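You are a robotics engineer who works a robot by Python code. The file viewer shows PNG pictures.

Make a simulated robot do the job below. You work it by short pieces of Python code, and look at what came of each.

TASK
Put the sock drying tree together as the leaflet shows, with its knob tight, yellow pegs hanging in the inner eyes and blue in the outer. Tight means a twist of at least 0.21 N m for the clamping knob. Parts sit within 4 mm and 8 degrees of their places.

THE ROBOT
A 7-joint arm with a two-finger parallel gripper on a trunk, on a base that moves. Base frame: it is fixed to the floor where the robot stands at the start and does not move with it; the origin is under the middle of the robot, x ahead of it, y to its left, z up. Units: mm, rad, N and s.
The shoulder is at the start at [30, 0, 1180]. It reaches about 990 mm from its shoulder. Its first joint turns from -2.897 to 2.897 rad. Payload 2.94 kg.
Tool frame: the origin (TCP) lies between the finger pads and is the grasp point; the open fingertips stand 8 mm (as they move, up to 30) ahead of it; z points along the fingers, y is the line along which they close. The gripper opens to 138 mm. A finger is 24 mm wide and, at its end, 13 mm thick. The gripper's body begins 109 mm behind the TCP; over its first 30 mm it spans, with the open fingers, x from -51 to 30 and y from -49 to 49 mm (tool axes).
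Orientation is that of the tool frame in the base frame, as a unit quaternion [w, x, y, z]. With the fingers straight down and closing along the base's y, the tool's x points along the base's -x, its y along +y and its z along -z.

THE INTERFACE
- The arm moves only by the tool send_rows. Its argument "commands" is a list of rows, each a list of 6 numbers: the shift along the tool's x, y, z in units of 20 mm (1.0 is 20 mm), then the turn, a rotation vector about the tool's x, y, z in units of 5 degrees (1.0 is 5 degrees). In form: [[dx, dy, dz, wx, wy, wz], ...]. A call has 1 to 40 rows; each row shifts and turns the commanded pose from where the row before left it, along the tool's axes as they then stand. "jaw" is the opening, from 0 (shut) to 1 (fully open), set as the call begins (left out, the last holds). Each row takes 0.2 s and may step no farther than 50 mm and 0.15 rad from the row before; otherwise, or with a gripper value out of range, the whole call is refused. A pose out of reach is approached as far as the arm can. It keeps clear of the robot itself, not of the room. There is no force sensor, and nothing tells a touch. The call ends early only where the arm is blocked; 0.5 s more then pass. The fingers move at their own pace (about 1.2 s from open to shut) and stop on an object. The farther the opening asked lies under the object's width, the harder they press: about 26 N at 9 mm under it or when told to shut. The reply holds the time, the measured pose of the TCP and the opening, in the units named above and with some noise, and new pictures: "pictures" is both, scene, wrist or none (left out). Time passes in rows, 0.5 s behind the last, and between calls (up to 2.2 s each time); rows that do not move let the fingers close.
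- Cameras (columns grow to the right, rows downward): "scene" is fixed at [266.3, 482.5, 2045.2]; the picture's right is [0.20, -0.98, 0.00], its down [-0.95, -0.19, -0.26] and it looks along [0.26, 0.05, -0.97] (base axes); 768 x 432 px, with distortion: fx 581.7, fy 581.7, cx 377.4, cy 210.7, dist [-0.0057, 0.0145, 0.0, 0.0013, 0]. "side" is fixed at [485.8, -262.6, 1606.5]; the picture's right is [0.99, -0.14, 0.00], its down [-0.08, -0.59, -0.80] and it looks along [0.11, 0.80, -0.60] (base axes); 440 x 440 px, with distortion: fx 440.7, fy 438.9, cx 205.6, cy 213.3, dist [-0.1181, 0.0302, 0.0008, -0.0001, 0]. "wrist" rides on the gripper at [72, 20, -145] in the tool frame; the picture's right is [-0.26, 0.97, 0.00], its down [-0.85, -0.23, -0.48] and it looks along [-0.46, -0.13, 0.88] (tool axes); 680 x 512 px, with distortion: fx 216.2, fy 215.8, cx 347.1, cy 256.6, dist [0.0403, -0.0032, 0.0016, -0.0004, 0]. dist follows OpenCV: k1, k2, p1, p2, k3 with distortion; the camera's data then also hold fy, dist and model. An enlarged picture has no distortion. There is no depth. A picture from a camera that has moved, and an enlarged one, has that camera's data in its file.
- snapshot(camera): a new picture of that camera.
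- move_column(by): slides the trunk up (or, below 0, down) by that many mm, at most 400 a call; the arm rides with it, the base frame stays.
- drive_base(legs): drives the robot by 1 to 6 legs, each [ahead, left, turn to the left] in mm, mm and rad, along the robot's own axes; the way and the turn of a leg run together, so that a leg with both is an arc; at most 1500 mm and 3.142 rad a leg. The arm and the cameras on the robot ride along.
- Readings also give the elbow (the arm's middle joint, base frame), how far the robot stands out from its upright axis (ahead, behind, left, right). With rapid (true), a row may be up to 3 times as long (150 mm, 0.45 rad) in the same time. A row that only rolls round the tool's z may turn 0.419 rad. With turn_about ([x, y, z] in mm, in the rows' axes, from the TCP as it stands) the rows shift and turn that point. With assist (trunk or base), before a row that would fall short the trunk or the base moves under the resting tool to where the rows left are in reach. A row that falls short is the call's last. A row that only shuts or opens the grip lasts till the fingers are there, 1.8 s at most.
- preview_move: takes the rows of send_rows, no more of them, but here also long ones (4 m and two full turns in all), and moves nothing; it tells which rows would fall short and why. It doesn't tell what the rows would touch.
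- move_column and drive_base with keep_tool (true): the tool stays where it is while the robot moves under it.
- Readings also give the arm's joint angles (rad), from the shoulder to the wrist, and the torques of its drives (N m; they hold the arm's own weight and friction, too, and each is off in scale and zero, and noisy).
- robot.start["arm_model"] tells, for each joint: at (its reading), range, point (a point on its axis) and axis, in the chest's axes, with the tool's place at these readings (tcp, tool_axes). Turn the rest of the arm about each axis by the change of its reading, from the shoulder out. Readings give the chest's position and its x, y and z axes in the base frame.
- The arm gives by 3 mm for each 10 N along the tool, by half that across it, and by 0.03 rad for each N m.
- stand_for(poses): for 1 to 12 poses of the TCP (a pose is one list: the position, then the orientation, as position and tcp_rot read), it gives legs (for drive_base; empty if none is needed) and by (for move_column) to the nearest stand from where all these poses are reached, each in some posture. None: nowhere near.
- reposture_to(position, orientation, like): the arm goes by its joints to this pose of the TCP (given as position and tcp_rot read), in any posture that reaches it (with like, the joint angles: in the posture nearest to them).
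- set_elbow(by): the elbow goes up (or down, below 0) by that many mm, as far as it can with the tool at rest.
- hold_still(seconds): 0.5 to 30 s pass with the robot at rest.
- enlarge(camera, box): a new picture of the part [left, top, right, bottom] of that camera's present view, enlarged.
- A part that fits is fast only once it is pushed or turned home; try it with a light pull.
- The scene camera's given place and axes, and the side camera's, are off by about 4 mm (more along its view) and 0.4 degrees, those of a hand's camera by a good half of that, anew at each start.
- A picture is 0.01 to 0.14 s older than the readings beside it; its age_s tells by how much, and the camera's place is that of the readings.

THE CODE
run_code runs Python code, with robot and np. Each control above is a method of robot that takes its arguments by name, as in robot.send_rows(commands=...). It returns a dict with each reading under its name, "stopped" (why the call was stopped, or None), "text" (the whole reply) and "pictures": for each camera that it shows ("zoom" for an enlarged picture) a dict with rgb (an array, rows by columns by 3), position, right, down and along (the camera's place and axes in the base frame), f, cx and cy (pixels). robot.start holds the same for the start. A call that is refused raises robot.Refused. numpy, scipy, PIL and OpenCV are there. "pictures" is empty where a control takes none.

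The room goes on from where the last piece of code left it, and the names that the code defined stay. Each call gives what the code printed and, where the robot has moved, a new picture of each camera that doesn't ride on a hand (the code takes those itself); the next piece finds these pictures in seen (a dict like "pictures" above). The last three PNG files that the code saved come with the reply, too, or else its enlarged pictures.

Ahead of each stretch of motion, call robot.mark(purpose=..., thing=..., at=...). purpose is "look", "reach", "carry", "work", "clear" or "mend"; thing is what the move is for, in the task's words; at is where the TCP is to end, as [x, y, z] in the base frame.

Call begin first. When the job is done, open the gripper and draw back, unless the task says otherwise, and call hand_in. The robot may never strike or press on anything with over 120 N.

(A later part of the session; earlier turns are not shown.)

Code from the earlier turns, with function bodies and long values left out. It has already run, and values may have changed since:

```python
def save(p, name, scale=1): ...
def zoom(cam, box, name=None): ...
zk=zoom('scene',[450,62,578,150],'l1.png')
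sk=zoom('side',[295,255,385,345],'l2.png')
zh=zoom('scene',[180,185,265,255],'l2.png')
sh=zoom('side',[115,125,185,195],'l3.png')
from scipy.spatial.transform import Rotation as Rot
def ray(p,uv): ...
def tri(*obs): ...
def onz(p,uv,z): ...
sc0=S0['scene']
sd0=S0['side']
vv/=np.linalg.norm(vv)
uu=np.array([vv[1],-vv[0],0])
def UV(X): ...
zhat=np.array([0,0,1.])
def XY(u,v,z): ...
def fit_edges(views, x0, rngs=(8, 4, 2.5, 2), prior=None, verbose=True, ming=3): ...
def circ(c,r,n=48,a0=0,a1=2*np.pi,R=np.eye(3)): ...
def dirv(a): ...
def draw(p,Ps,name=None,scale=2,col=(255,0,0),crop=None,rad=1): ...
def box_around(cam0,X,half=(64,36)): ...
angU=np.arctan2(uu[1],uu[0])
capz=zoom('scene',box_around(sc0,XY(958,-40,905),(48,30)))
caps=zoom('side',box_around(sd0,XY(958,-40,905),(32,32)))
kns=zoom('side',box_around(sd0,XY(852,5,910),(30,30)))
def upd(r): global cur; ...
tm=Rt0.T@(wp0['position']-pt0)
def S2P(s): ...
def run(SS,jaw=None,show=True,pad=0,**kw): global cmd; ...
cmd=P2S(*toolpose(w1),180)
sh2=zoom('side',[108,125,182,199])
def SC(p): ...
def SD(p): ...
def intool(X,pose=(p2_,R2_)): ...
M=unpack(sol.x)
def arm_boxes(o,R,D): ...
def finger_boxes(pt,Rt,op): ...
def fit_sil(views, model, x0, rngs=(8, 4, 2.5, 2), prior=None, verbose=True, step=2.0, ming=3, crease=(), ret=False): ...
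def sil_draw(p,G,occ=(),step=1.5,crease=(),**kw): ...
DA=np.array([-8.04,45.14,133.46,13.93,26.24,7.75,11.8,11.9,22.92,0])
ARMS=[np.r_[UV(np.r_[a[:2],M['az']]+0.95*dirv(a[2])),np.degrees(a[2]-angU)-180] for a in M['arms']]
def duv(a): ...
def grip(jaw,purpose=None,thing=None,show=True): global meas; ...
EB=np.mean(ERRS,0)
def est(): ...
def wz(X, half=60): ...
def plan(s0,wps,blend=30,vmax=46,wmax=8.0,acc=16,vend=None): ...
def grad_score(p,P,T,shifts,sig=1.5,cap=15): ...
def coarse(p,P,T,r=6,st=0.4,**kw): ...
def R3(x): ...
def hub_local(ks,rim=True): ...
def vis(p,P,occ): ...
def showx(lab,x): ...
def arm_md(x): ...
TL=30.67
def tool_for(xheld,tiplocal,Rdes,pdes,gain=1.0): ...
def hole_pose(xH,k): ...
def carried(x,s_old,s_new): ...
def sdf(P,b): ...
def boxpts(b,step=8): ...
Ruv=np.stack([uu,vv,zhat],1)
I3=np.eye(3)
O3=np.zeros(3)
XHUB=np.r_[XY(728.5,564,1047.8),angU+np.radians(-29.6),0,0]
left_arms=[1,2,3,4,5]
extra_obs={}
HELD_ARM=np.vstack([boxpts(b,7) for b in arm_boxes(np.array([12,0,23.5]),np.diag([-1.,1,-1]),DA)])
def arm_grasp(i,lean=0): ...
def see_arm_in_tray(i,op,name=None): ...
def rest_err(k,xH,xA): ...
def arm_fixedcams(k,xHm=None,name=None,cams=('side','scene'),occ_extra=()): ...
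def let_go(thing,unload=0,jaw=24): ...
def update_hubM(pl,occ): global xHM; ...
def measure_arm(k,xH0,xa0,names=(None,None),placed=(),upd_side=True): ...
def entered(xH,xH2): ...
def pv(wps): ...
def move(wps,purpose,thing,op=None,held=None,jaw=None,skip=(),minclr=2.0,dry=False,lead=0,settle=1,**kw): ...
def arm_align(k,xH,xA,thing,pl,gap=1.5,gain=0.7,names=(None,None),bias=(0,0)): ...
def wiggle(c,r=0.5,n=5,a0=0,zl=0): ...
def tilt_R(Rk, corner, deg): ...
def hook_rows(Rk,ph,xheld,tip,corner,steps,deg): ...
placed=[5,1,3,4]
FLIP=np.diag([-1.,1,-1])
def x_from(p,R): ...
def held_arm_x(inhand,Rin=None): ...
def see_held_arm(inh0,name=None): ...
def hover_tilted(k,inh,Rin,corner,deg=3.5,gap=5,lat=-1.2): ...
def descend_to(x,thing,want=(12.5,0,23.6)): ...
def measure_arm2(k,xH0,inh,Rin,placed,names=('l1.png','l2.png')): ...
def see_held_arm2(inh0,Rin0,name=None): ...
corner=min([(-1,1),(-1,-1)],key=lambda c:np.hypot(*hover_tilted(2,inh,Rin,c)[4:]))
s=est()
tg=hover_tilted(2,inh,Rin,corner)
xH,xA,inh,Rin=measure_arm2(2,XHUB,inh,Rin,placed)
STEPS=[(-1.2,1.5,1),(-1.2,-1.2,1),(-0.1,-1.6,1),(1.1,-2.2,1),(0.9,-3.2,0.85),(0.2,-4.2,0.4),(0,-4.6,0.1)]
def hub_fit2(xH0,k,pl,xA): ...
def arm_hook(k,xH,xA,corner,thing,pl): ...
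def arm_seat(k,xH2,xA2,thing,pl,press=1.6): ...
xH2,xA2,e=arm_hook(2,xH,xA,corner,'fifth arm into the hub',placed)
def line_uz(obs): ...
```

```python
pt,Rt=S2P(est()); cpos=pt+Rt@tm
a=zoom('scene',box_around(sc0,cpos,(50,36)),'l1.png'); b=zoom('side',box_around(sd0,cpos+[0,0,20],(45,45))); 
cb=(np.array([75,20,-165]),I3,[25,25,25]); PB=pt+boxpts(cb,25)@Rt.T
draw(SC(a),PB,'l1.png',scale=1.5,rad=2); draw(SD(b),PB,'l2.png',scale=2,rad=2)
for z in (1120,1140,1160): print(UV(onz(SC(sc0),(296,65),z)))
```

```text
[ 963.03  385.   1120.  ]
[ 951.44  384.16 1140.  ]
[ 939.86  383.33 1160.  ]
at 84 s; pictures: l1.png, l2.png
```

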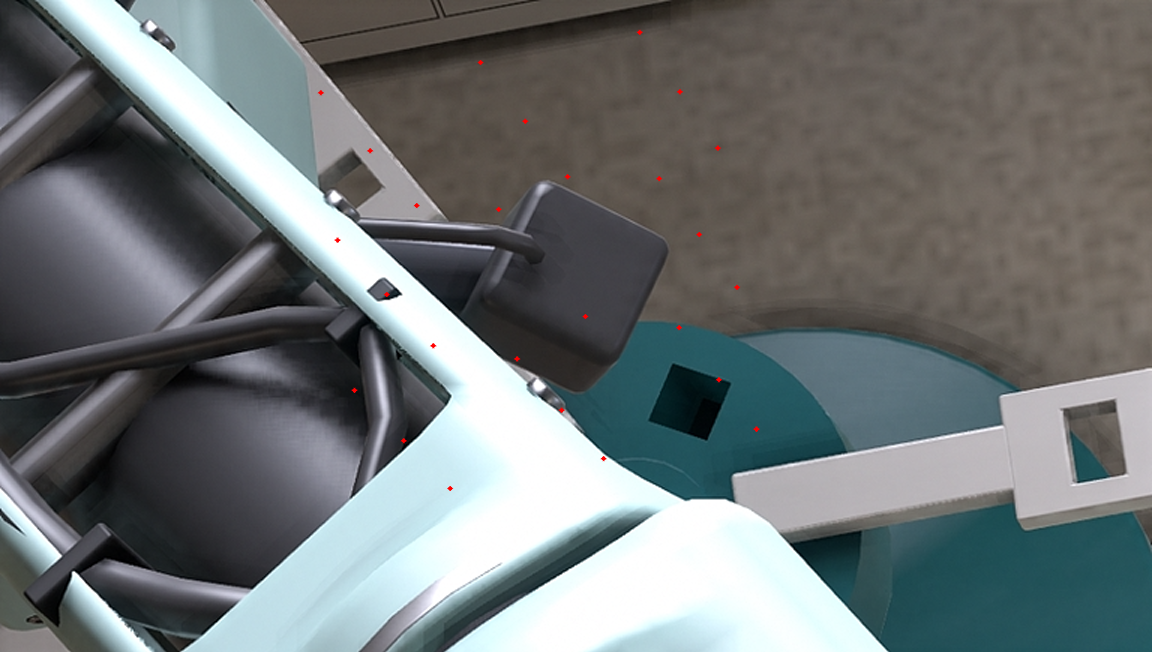

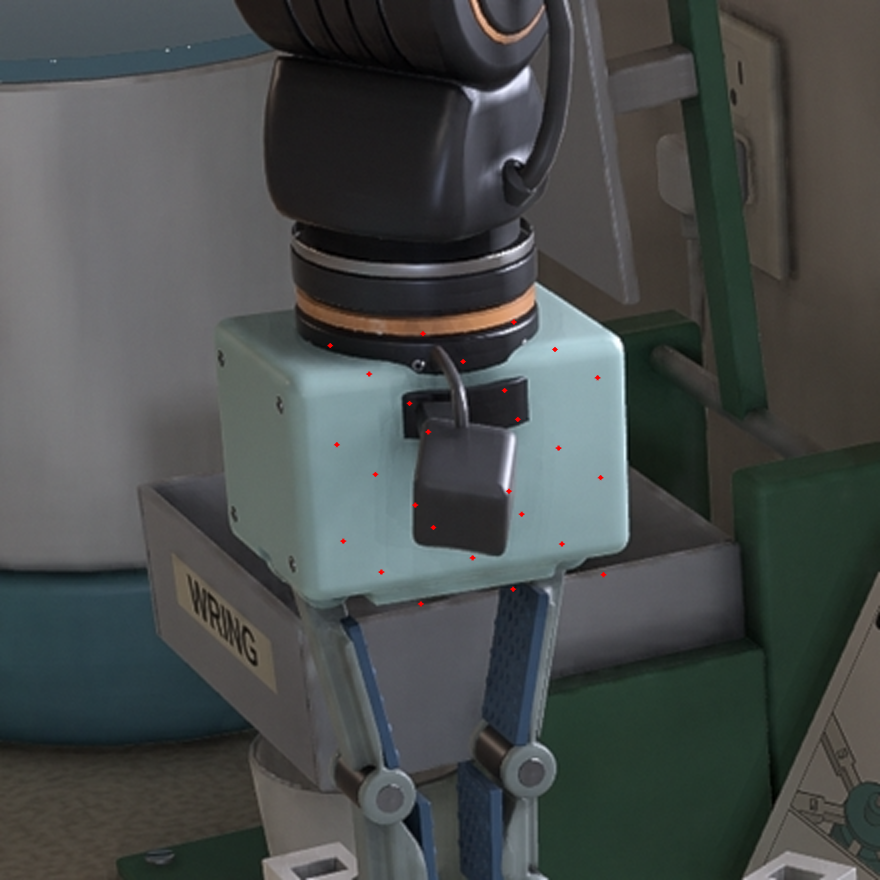

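```python
t_=np.arctan(149/273); extra_obs['leaflet']=(XY(977,618,1027),Ruv@Rot.from_rotvec([0,t_,0]).as_matrix(),[3,205,158]); extra_obs['sill']=(XY(1100,100,1206),Ruv,[60,720,24])
def hand_pts(op):
    B=[(np.array([0,s*(op/2+6.5),14]),I3,[12,6.5,15.8]) for s in (1,-1)]+finger_boxes(O3,I3,op)[1:5]+finger_boxes(O3,I3,op)[6:]+[(np.array([75,20,-160]),I3,[20,20,22]),(np.array([-15,0,-150]),I3,[50,50,40]),(np.array([0,0,-255]),I3,[48,48,65])]
    return np.vstack([boxpts(b,10) for b in B])
let_go('fifth arm',unload=1.7,jaw=23); placed=[5,1,3,4,2]
ARMS[5][:3]=[986.6,306.3,941.3]; ARMS[5][3]=90.5
s=est(); g=arm_grasp(5,8.5); R_=S2P(g)[1]; g[:3]-=UV(R_[:,2])*9
move([s+[0,0,85,-8,0,0],np.r_[850,350,1150,125,2,0],g+[-22,0,85,0,0,0],g],'reach','sixth arm of the drying tree',op=23,jaw=28,blend=[(55,80),130,(80,70)],vend=8)
x=see_arm_in_tray(5,28,'l1.png')
```

```text
rows 28 clear [('placed2_0', (3.2, 0)), ('hub', (4.4, 0)), ('arm5_0', (5.5, 27)), ('placed3_0', (5.9, 0))]
rows 29 t 91.2 at [979.81 294.83 973.37  90.26   8.56   0.08] err [-2.29  0.1  -2.21 -0.28 -0.02 -0.14] open 28.0 
  q [-0.02  1.28 -0.3   0.56  0.32  1.18  1.41] tau [  0.11 -25.62  -1.29  -7.46  -0.02  -0.3    0.  ] chest z 1228.6
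n 162 med|r| 0.11 frac<0.6: 0.96
arm uvz [985.96 307.2  941.4 ] yaw -89.16 tilt about u,v [0.06 0.14]
in tool [12.9  -0.02 32.35]
at 91 s; pictures: scene, side, l1.png
```

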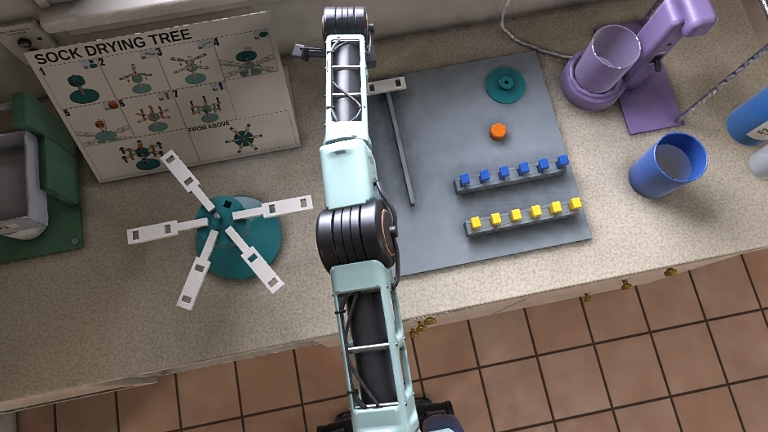

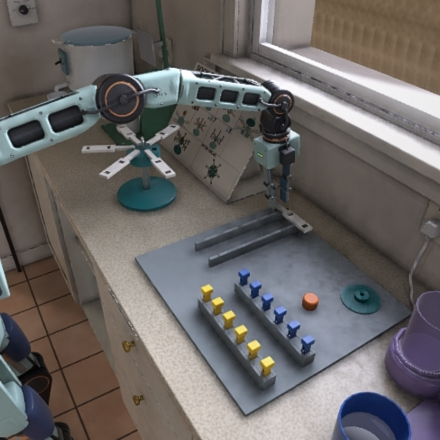

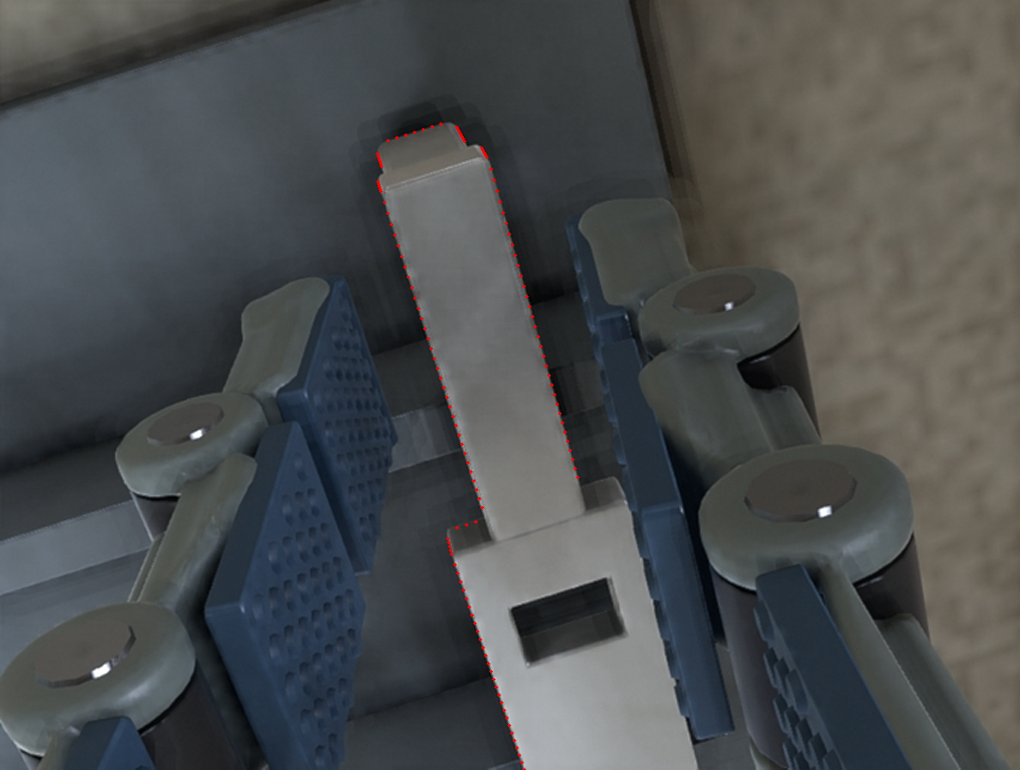

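```python
descend_to(x,'sixth arm of the drying tree',want=(13,0.4,24.2))
x=see_arm_in_tray(5,28); ih=intool(x[:3],S2P(est())); pt,Rt=S2P(est()); Rin=Rt.T@R3(x[3:])
if abs(ih[2]-24.2)<1.0:
    grip(0); left_arms.remove(5)
    inh,Rin=see_held_arm2(ih*[1,0,1]+[0,0.4,0],Rin,'l1.png')
    save(zoom('side',box_around(sd0,x[:3],(28,28))),'l2.png',2)
```

```text
n 156 med|r| 0.07 frac<0.6: 0.97
arm uvz [986.26 307.61 941.76] yaw -89.36 tilt about u,v [0.1  0.23]
in tool [13.4   0.84 23.88]
rows 1 t 92.7 at [980.48 293.62 965.68  90.69   8.66   0.07] err [-2.41 -1.   -1.79 -0.2   0.07 -0.15] open 14.3 
  q [-0.01  1.3  -0.29  0.56  0.32  1.16  1.4 ] tau [  0.08 -24.99  -1.62  -7.75   0.06  -0.2    0.01] chest z 1228.6
n 105 med|r| 0.14 frac<0.6: 0.90
in hand [13.9   0.4  23.92] rot vs square [ 9.05  0.85 -0.04]
at 93 s; pictures: scene, side, l1.png, l2.png
```

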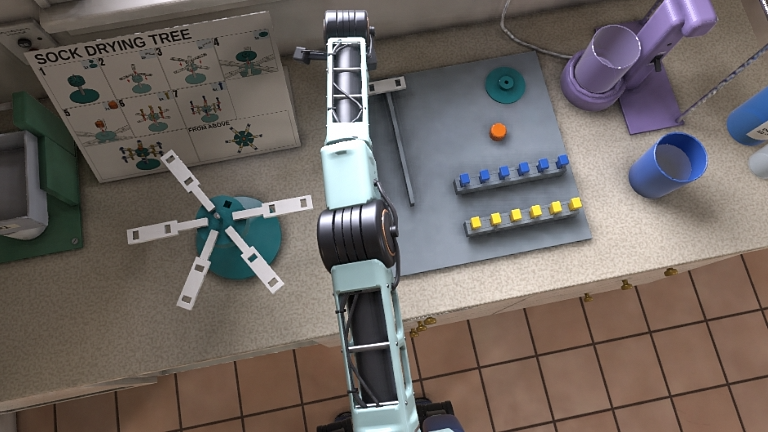

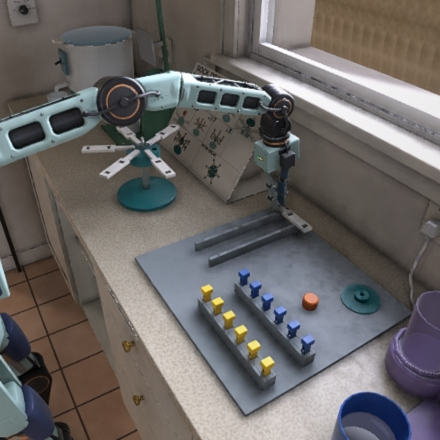

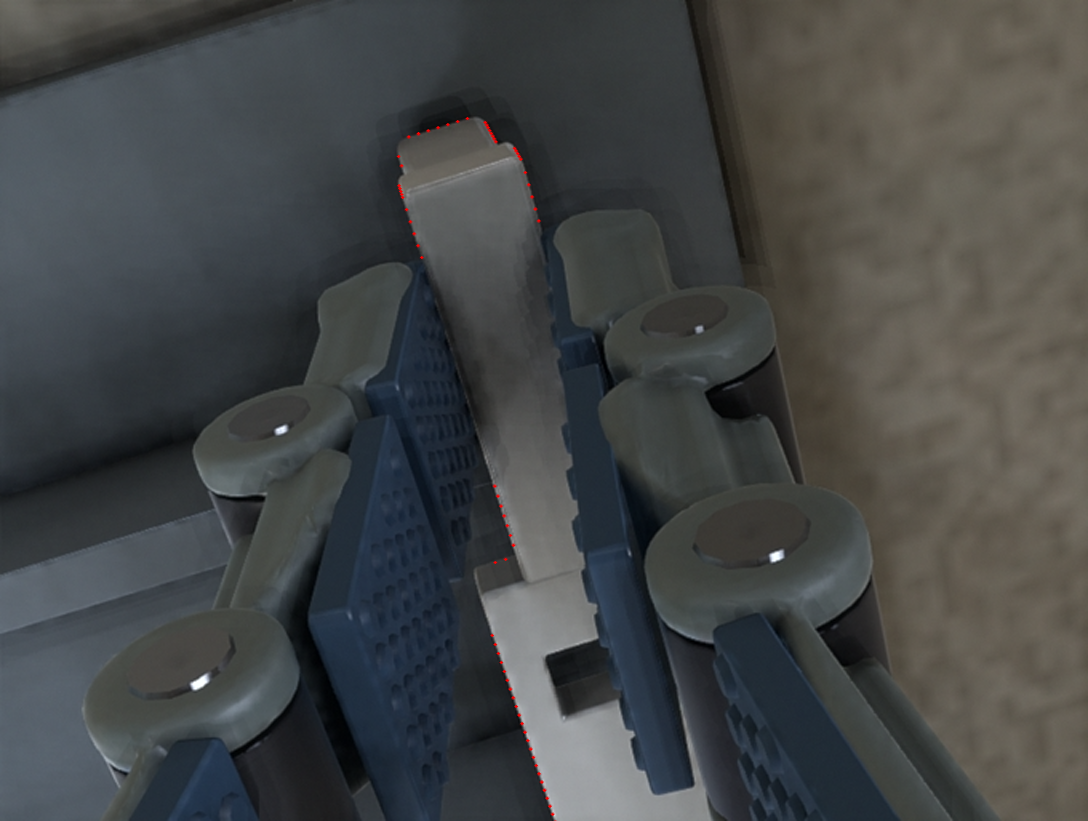

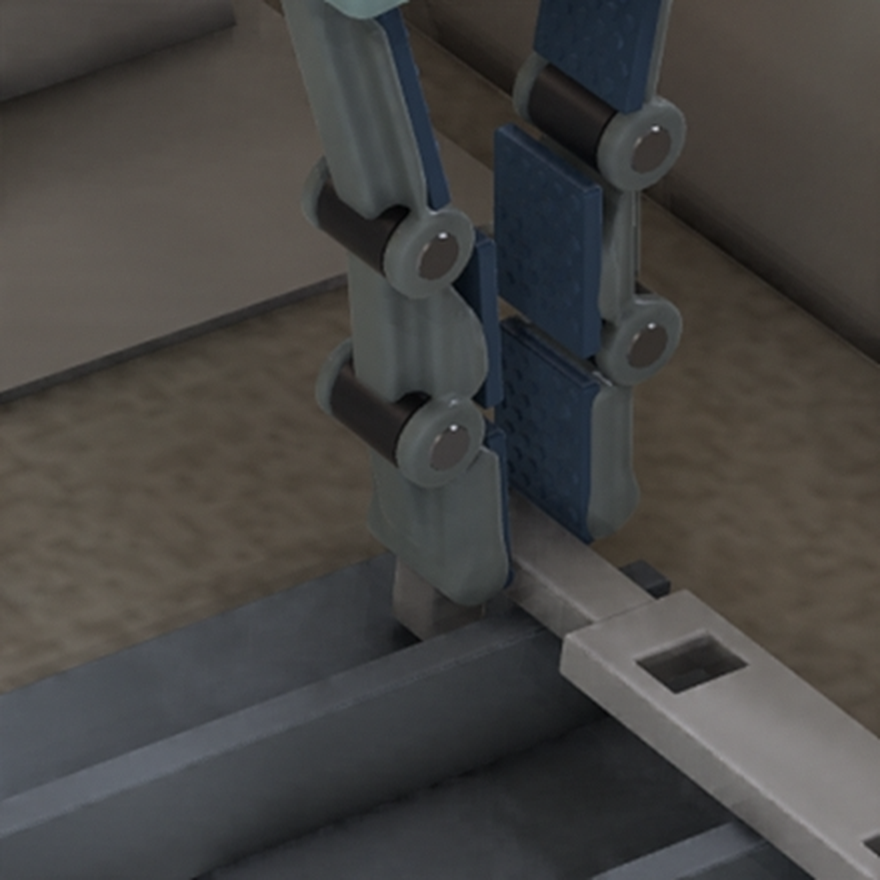

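```python
HELD=np.vstack([boxpts(b,7) for b in arm_boxes(inh,Rin,DA)])
corner=min([(-1,1),(-1,-1)],key=lambda c:np.hypot(*hover_tilted(0,inh,Rin,c)[4:]))
s=est(); tg=hover_tilted(0,inh,Rin,corner); print(corner,tg)
move([s+[-14,0,70,0,0,0],np.r_[870,370,1150,112,7,3],tg+[0,-8,45,0,0,0],tg],'carry','sixth arm to the hub',op=14,held=HELD,skip=('rail',),blend=[(45,70),100,(70,38)],vend=8)
xH,xA,inh,Rin=measure_arm2(0,XHUB,inh,Rin,placed)
```

```text
(-1, 1) [ 762.75  541.32 1109.63  150.77    6.43    2.53]
rows 14 clear [('hub', (4.3, 13)), ('counter', (10.6, 0)), ('placed5_0', (11.7, 13)), ('placed1_0', (13.5, 13))]
rows 15 t 96.1 at [ 763.13  542.   1110.1   150.45    6.38    2.75] err [-0.41  0.24 -1.7  -0.37 -0.13 -0.  ] open 14.3 
  q [-0.46  0.51 -0.13  1.58  0.09  0.93  0.82] tau [  0.17 -18.11  -1.08  -6.83   0.02  -0.25   0.1 ] chest z 1227.2
n 99 med|r| 0.08 [95] of [112]
n 102 med|r| 0.12 frac<0.6: 1.00
in hand [13.71  0.4  23.97] rot vs square [9.09 1.21 0.02]
hub uvz [ 727.37  562.61 1048.94] yaw -29.48 tilt about u,v [-0.19  0.1 ]
tip in hole frame [ 1.07 -0.51  5.33] rot [-3.51 -3.15 -0.06]
at 96 s; pictures: scene, side, l1.png, l2.png
```

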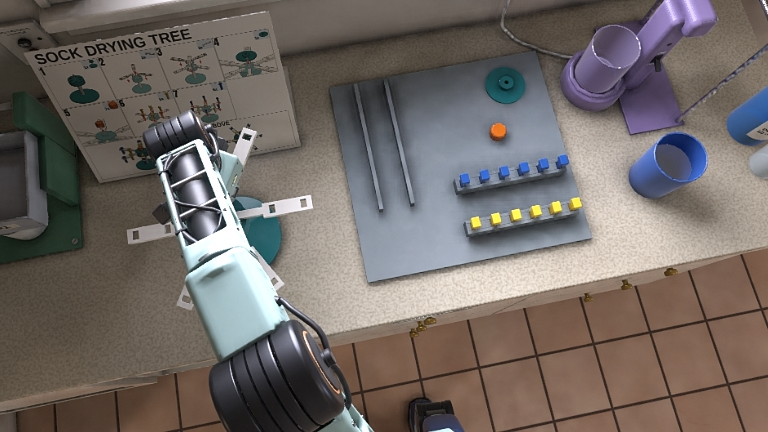

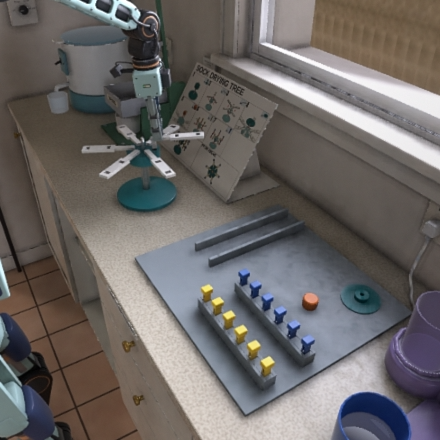

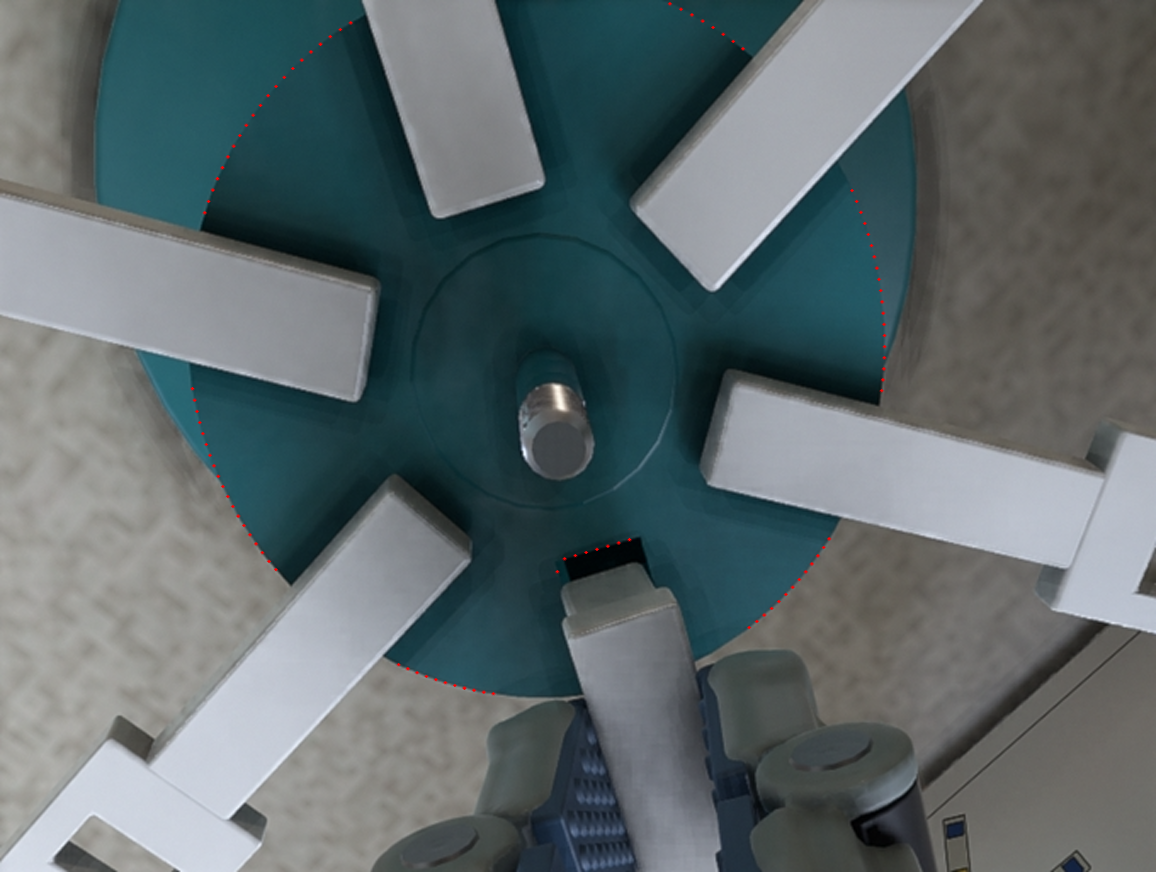

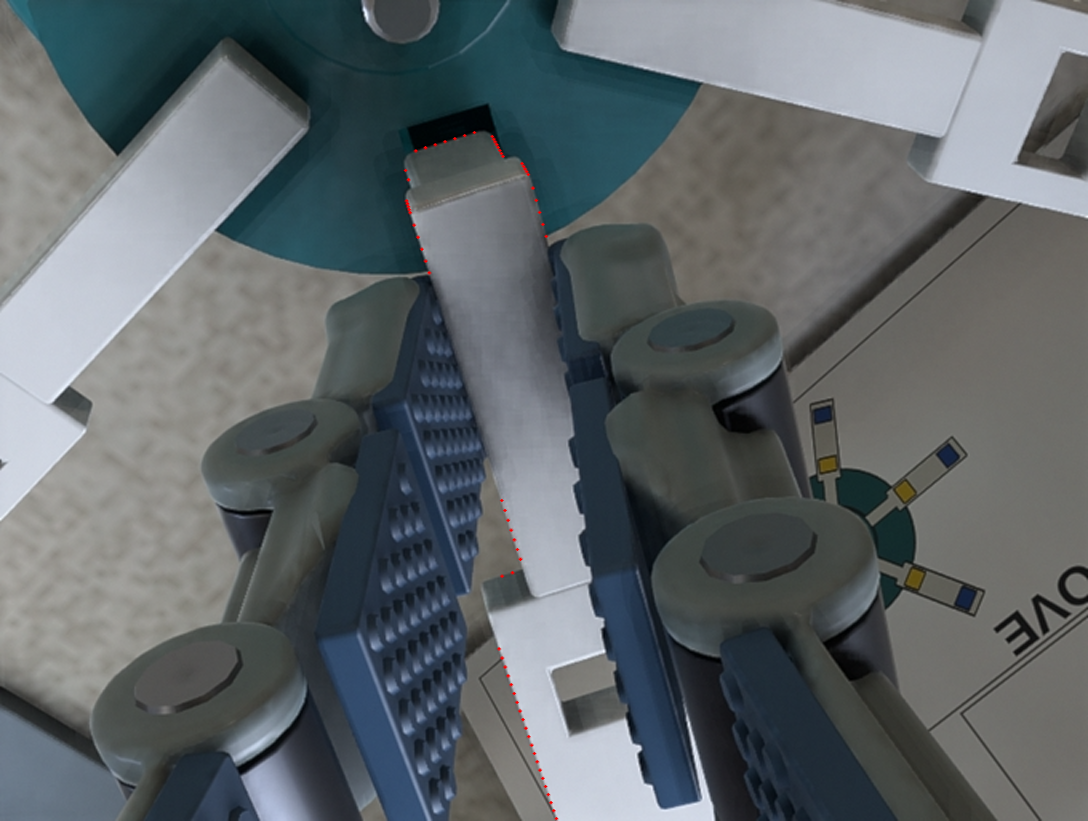

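```python
xH2,xA2,e=arm_hook(0,xH,xA,corner,'sixth arm into the hub',placed)
if e[2]>3: xH3,xA3=arm_seat(0,xH2,xA2,'press sixth arm home',placed,press=1.2)
```

```text
hub shift [ 0.26  0.24 -0.02] hole-tip [0.27 0.26 4.57] tau [  1.28 -16.97  -1.83  -6.72  -0.25  -0.18   0.05]
seated: hub shift [ 0.19  0.17 -2.67] hole-tip [ 0.24  0.25 21.45] tau [  1.66 -14.16  -1.49  -5.2   -0.54  -0.02  -0.04]
at 99 s; pictures: scene, side, l1.png, l2.png
```

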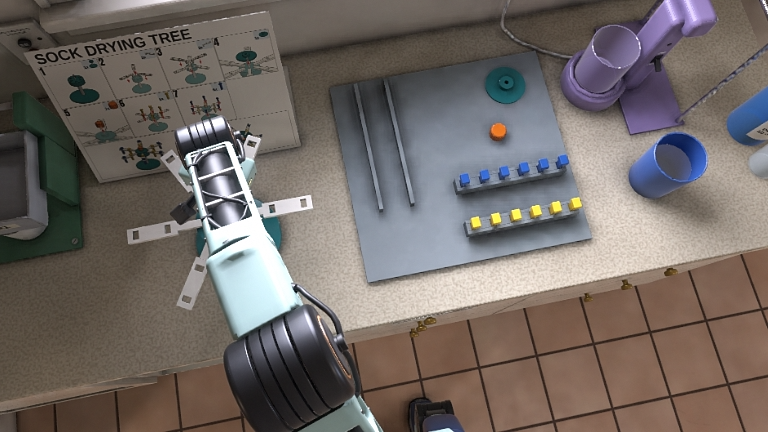

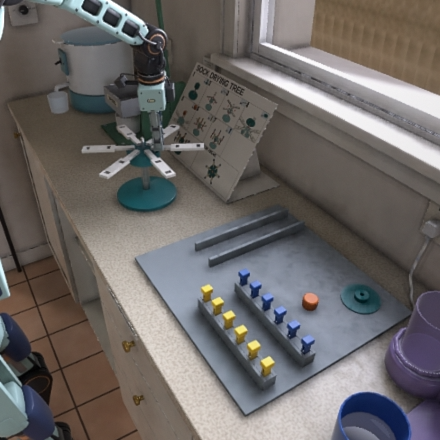

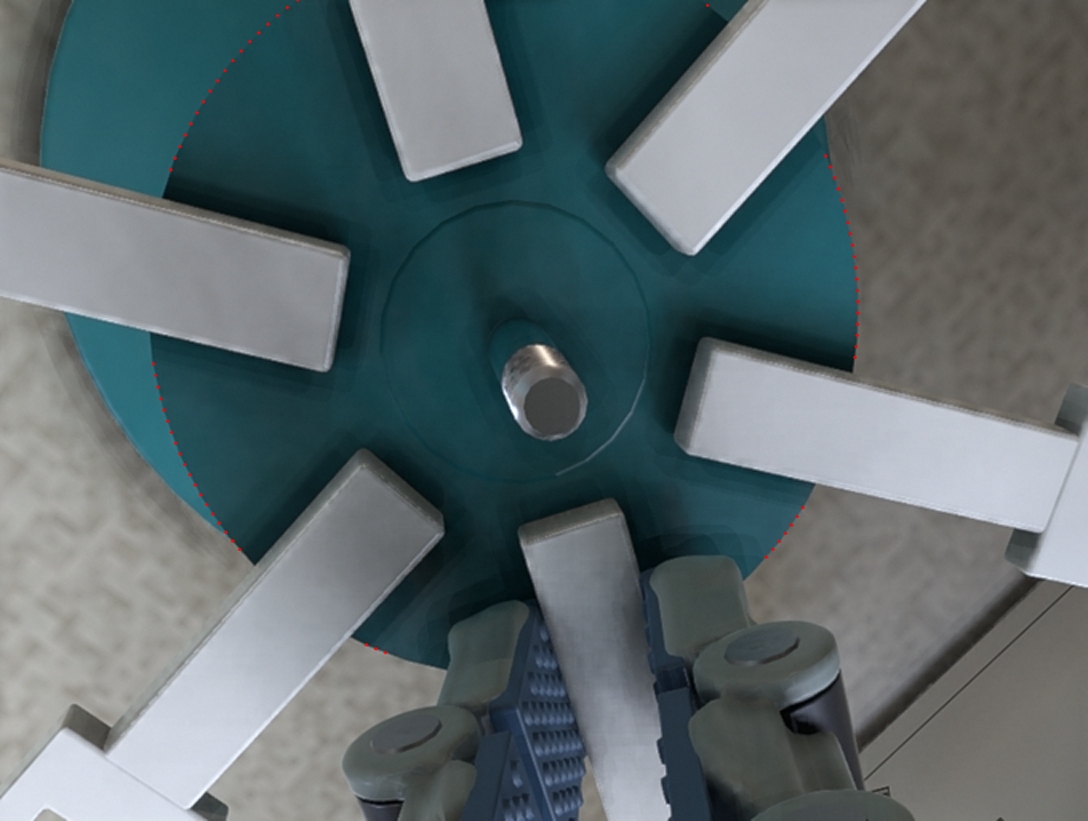

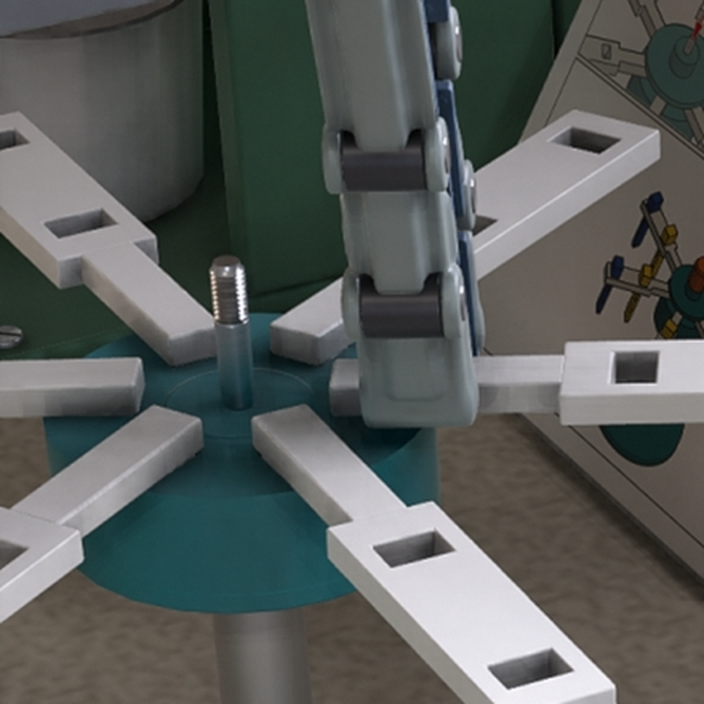

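```python
robot.mark(purpose='clear',thing='sixth arm',at=[float(x) for x in S2P(est()+[0,0,3.5,0,0,0])[0]])
run([cmd+[0,0,2.3,0,0,0]],show=False); run([cmd,cmd+[0,0,1.2,0,0,0]],jaw=21,show=False); placed=[0,1,2,3,4,5]
for k in (0,5,4,3): x=arm_fixedcams(k,cams=('side',),name='l1.png' if k==0 else None)
def circ_fit(views,x0,model,rngs=(8,4,2.5,2)):
    return fit_edges([(lambda x,p=p:(p,*model(x,p))) for p in views],x0,rngs=rngs)
def toward(p,c): 
    d=np.array(p['position'])-c; return np.arctan2(d[1],d[0])
cv_=[SC(capz),SD(caps)]
def capm(x,p):
    cx,cy,zt,rb,rhole,hb,rd,td=x; c=np.array([cx,cy,zt]); a=toward(p,c)
    L=[circ(c,rb,40),circ(c,rhole,20),circ(c-[0,0,hb],rd,80),circ(c-[0,0,hb+td],rd,24,a-1.0,a+1.0),circ(c-[0,0,hb],rb,14,a-1.0,a+1.0)]
    return np.vstack([l[0] for l in L]),np.vstack([l[1] for l in L])
c0=tri((SC(zk),(346.5,100)),(SD(sk),(321.5,191))); print(UV(c0[0]),c0[1])
xc=circ_fit(cv_,list(c0[0])+[15,4.5,12,42,4],capm,rngs=(5,3,2.5,2)); print(UV(xc[:3]),xc[3:])
draw(cv_[1],capm(xc,cv_[1])[0],'l2.png',scale=2)
k0=tri((SC(zk),(308,337)),(SD(sk),(75,206))); print('knob',UV(k0[0]),k0[1])
save(kns,'l3.png',2)
```

```text
n 225 med|r| 0.09 frac<0.6: 0.95
0 gap 0.53 xy [ 0.3 -0. ] droop, yaw, roll [1.52 0.11 0.72]
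n 282 med|r| 0.05 frac<0.6: 1.00
5 gap 0.42 xy [0.01 0.39] droop, yaw, roll [ 1.48 -0.09 -0.54]
n 284 med|r| 0.05 frac<0.6: 1.00
4 gap 0.11 xy [ 0.   -0.77] droop, yaw, roll [ 1.44 -0.01 -0.46]
n 286 med|r| 0.09 frac<0.6: 0.98
3 gap 0.74 xy [ 0.95 -0.  ] droop, yaw, roll [ 1.73 -0.66 -0.69]
[954.19 -42.39 922.28] [0.05 0.05]
n 356 med|r| 0.31 [178, 178] of [178, 178]
[954.18 -42.45 922.3 ] [14.98  4.61 11.04 43.06  4.01]
knob [847.62   2.45 928.25] [0.11 0.11]
at 100 s; pictures: scene, side, l1.png, l2.png, l3.png
```

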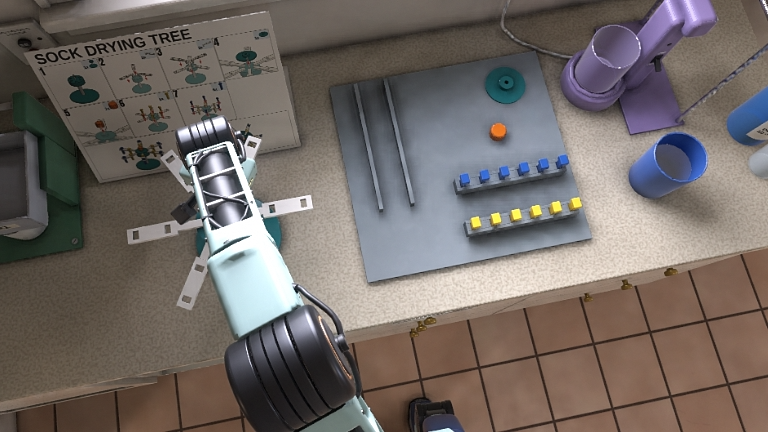

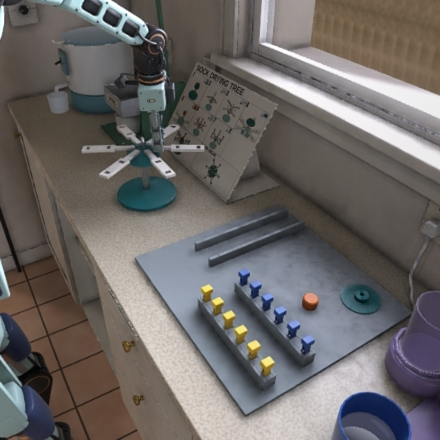

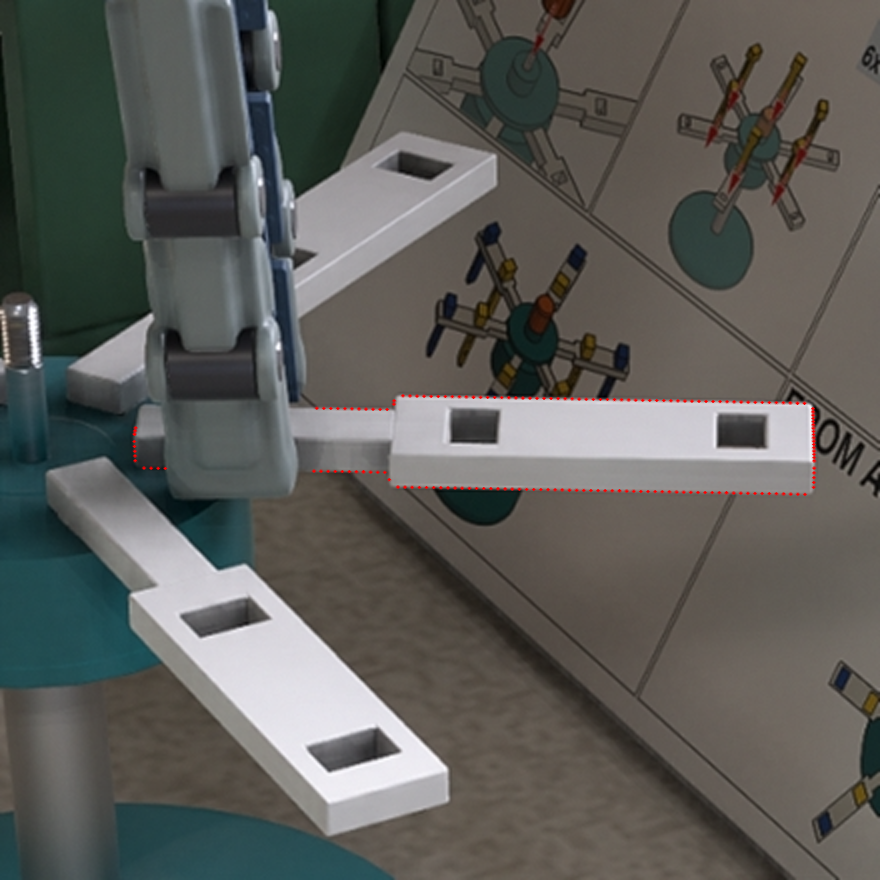

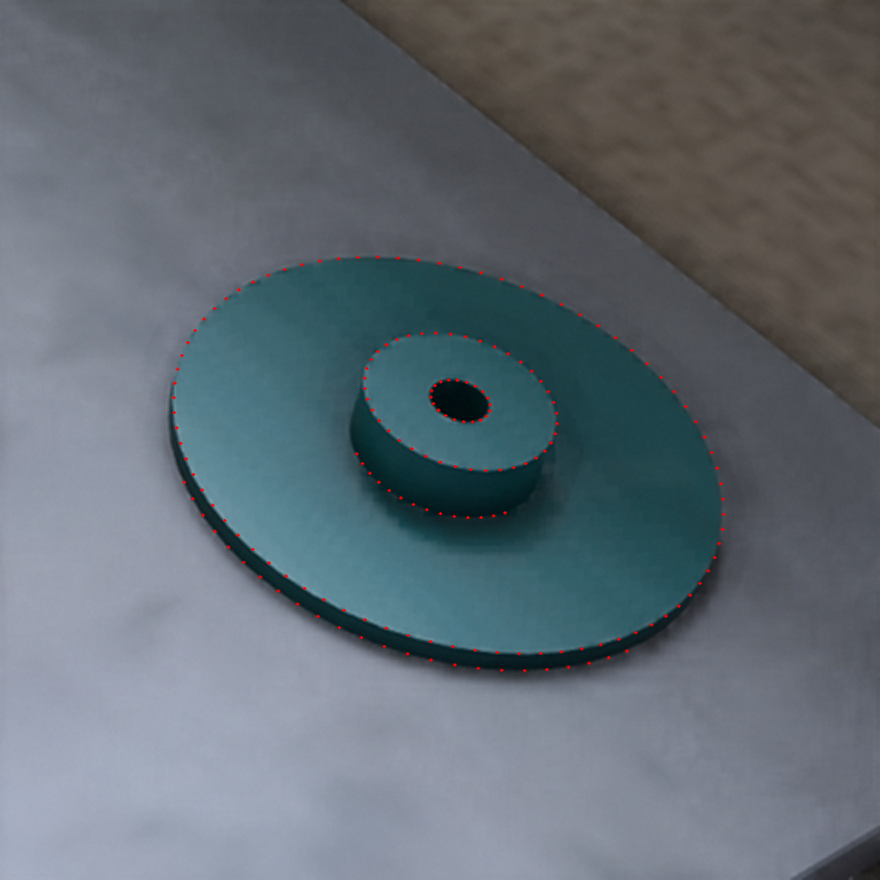

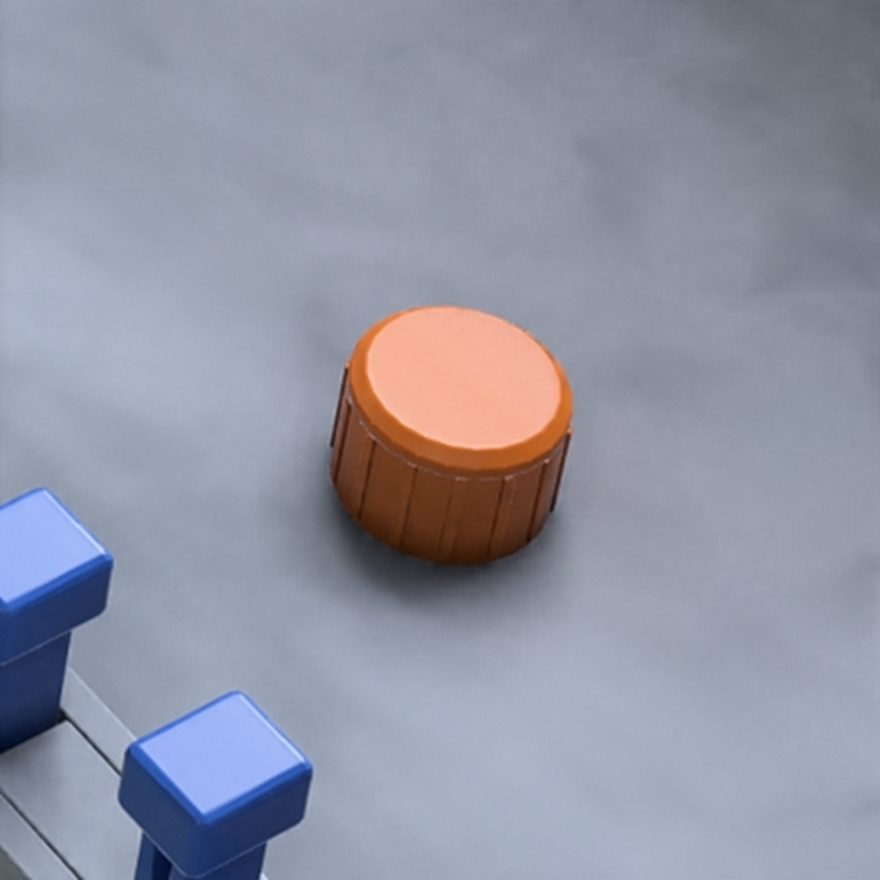

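```python
CAP=dict(rb=15.0,rh=4.6,hb=11.0,rd=43.05,td=4.0)
extra_obs['yrack']=(XY(658,4,937),Ruv,[13,115,31]); extra_obs['brack']=(XY(748,4,937),Ruv,[13,115,31]); extra_obs['knob']=(XY(848,2.5,918),Ruv,[17,17,11])
extra_obs['capdisc']=(XY(954.5,-42.4,910),Ruv,[43,43,2]); extra_obs['mixer']=(XY(900,-290,1050),Ruv,[110,140,160]); extra_obs['cup']=(XY(680,-240,980),Ruv,[50,50,85])
def cap_grasp(top,th=22.5,az=-28.3):
    t=np.radians(th); o=duv(az)
    return np.r_[top[:2]-o*(29.2*np.sin(t)-5*np.cos(t)),top[2]+12*np.sin(t)+29.2*np.cos(t)-9.7,az+180,th*o]
captop=np.array([955.0,-42.3,923.6]); g=cap_grasp(captop); print(g); g[:3]+=[-3,1.5,16]
s=est()
move([s+[-4,-4,75,0,0,0],np.r_[830,180,1110,151,12,-3],g+[-28,15,75,0,0,0],g],'reach','cap of the drying tree',op=21,jaw=48,blend=[(50,90),160,(90,60)],vend=8)
zc1=wz(XY(*captop)-[0,0,8],half=75); draw(zc1,circ(XY(*captop),15)[0],'l1.png',scale=1.8)
```

```text
[949.23 -39.19 945.47 151.7   19.81 -10.67]
rows 19 clear [('placed0_0', (3.5, 0)), ('hub', (4.3, 0)), ('placed5_0', (9.0, 0)), ('placed1_0', (9.8, 0))]
rows 20 t 104.8 at [944.06 -39.13 963.17 151.45  19.91 -10.43] err [-2.97 -1.86 -0.47 -0.29  0.01  0.02] open 48.3 
  q [ 0.44  1.27 -0.16  0.65  0.19  0.84 -0.07] tau [  0.25 -24.66  -1.18  -8.43   0.    -0.55  -0.07] chest z 1226.9
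at 105 s; pictures: scene, side, l1.png
```

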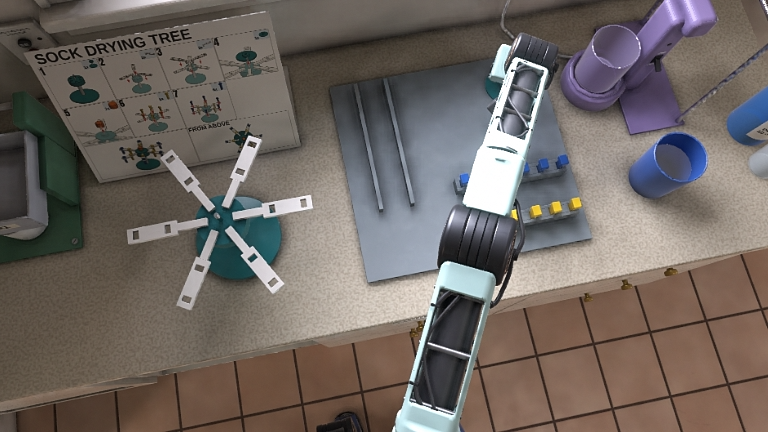

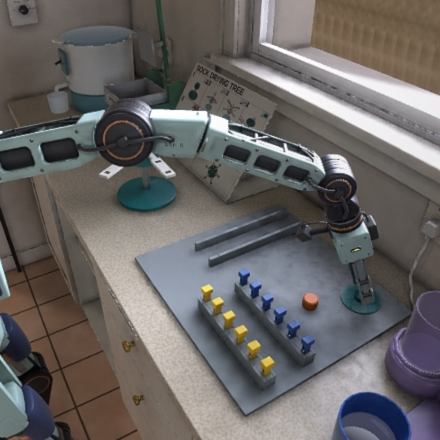

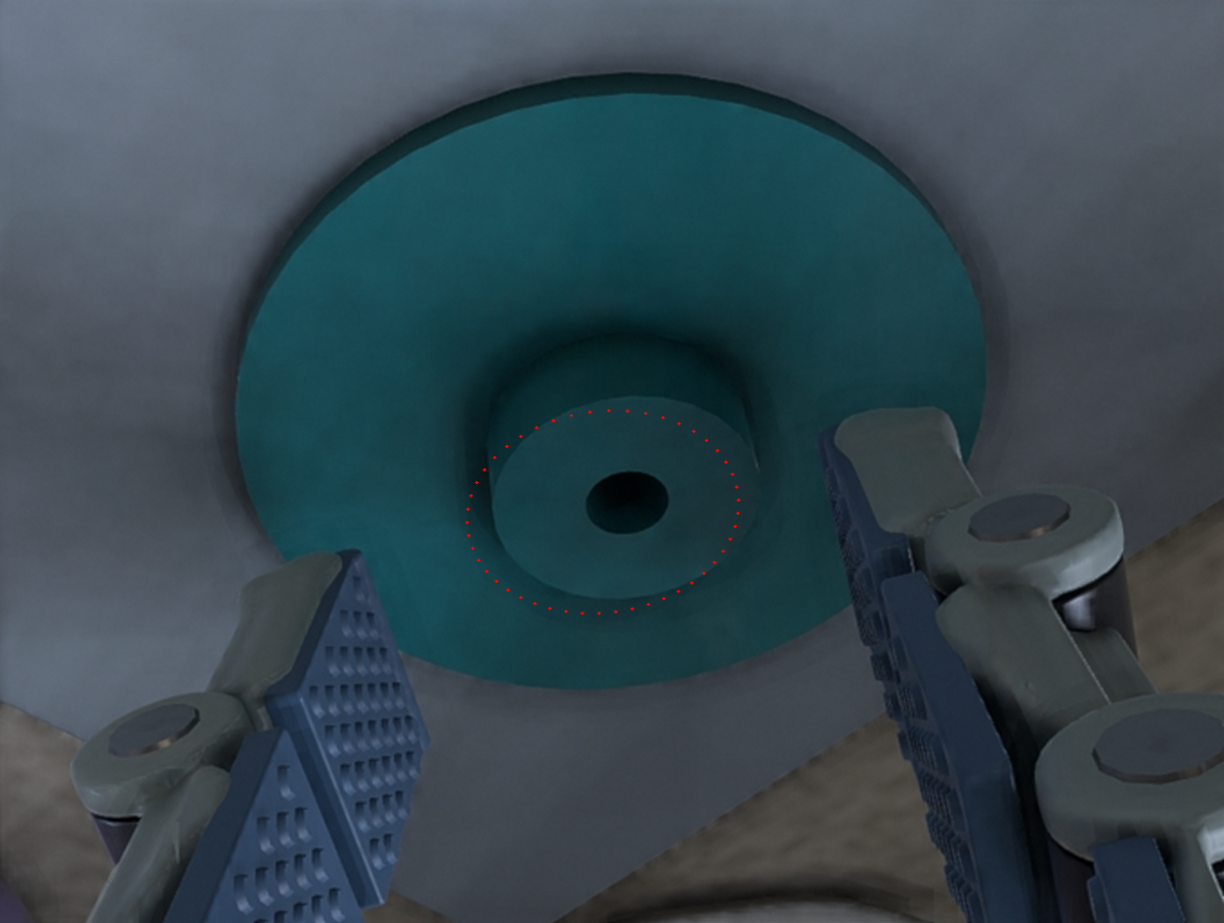

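```python
def cap_local(p,x):
    R=R3(x[3:]); d=R.T@(np.array(p['position'])-x[:3]); a=np.arctan2(d[1],d[0]); C=CAP
    L=[circ(O3,C['rb'],60),circ(O3,C['rh'],30),circ(np.array([0,0,-C['hb']]),C['rd'],120),circ(np.array([0,0,-C['hb']-C['td']]),C['rd'],40,a-1.1,a+1.1)]
    return np.vstack([l[0] for l in L]),np.vstack([l[1] for l in L])
def fit_cap(x0,op,name=None,cr=5,tilt_w=100,z_w=0.2):
    pt,Rt=S2P(est()); z=wz(x0[:3]-[0,0,8],half=78); occ=finger_boxes(pt,Rt,op)
    Pl,Tl=cap_local(z,x0); tr=lambda x,k:(x[:3]+Pl[k]@R3(x[3:]).T,Tl[k]@R3(x[3:]).T)
    x=x0.copy(); k=vis(z,tr(x,slice(None))[0],occ)
    if cr: x[:3]+=coarse(z,*tr(x,k),r=cr,cap=6)
    k=vis(z,tr(x,slice(None))[0],occ)
    x=fit_edges([lambda x:(z,*tr(x,k))],x,rngs=(5,3,2,2),prior=lambda x:np.r_[(x[2]-x0[2])*z_w,(x[3]-x0[3])*1e3,(x[4:]-x0[4:])*tilt_w],ming=2)
    if name: draw(z,tr(x,k)[0],name,scale=1.8)
    showx('cap',x); return x
xC=fit_cap(np.r_[XY(*captop),0,0,0],48,'l1.png')
print('stud top',UV(tri((SC(zh),(343,185)),(SD(sh),(171,77)))[0]),UV(M['hub'][:3]))
sv=SD(sh2); c=M['hub'][:3]
def studm(x):
    a=toward(sv,c); e=dirv(a+np.pi/2); P=[c+e*s*x[0]+zhat*h for s in (1,-1) for h in np.linspace(14,20,6)]+[c+e*s*x[1]+zhat*h for s in (1,-1) for h in np.linspace(25,33,8)]
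    return sv,np.array(P),np.tile(zhat,(len(P),1))
print('stud radii',fit_edges([studm],[4,4],rngs=(3,2)))
im=draw(sv,[circ(c+[0,0,36.5],3.2,16)[0],circ(c+[0,0,23],4,16)[0]],scale=8,crop=(170,55,240,160),rad=2); save(im,'l2.png')
```

```text
n 225 med|r| 0.10 [221] of [222]
cap uvz [957.35 -40.53 920.86] yaw -22.35 tilt about u,v [-0.32  0.19]
stud top [ 726.83  564.1  1084.88] [ 727.14  564.6  1048.68]
n 28 med|r| 0.09 [28] of [28]
stud radii [3.96 3.9 ]
at 105 s; pictures: l1.png, l2.png
```

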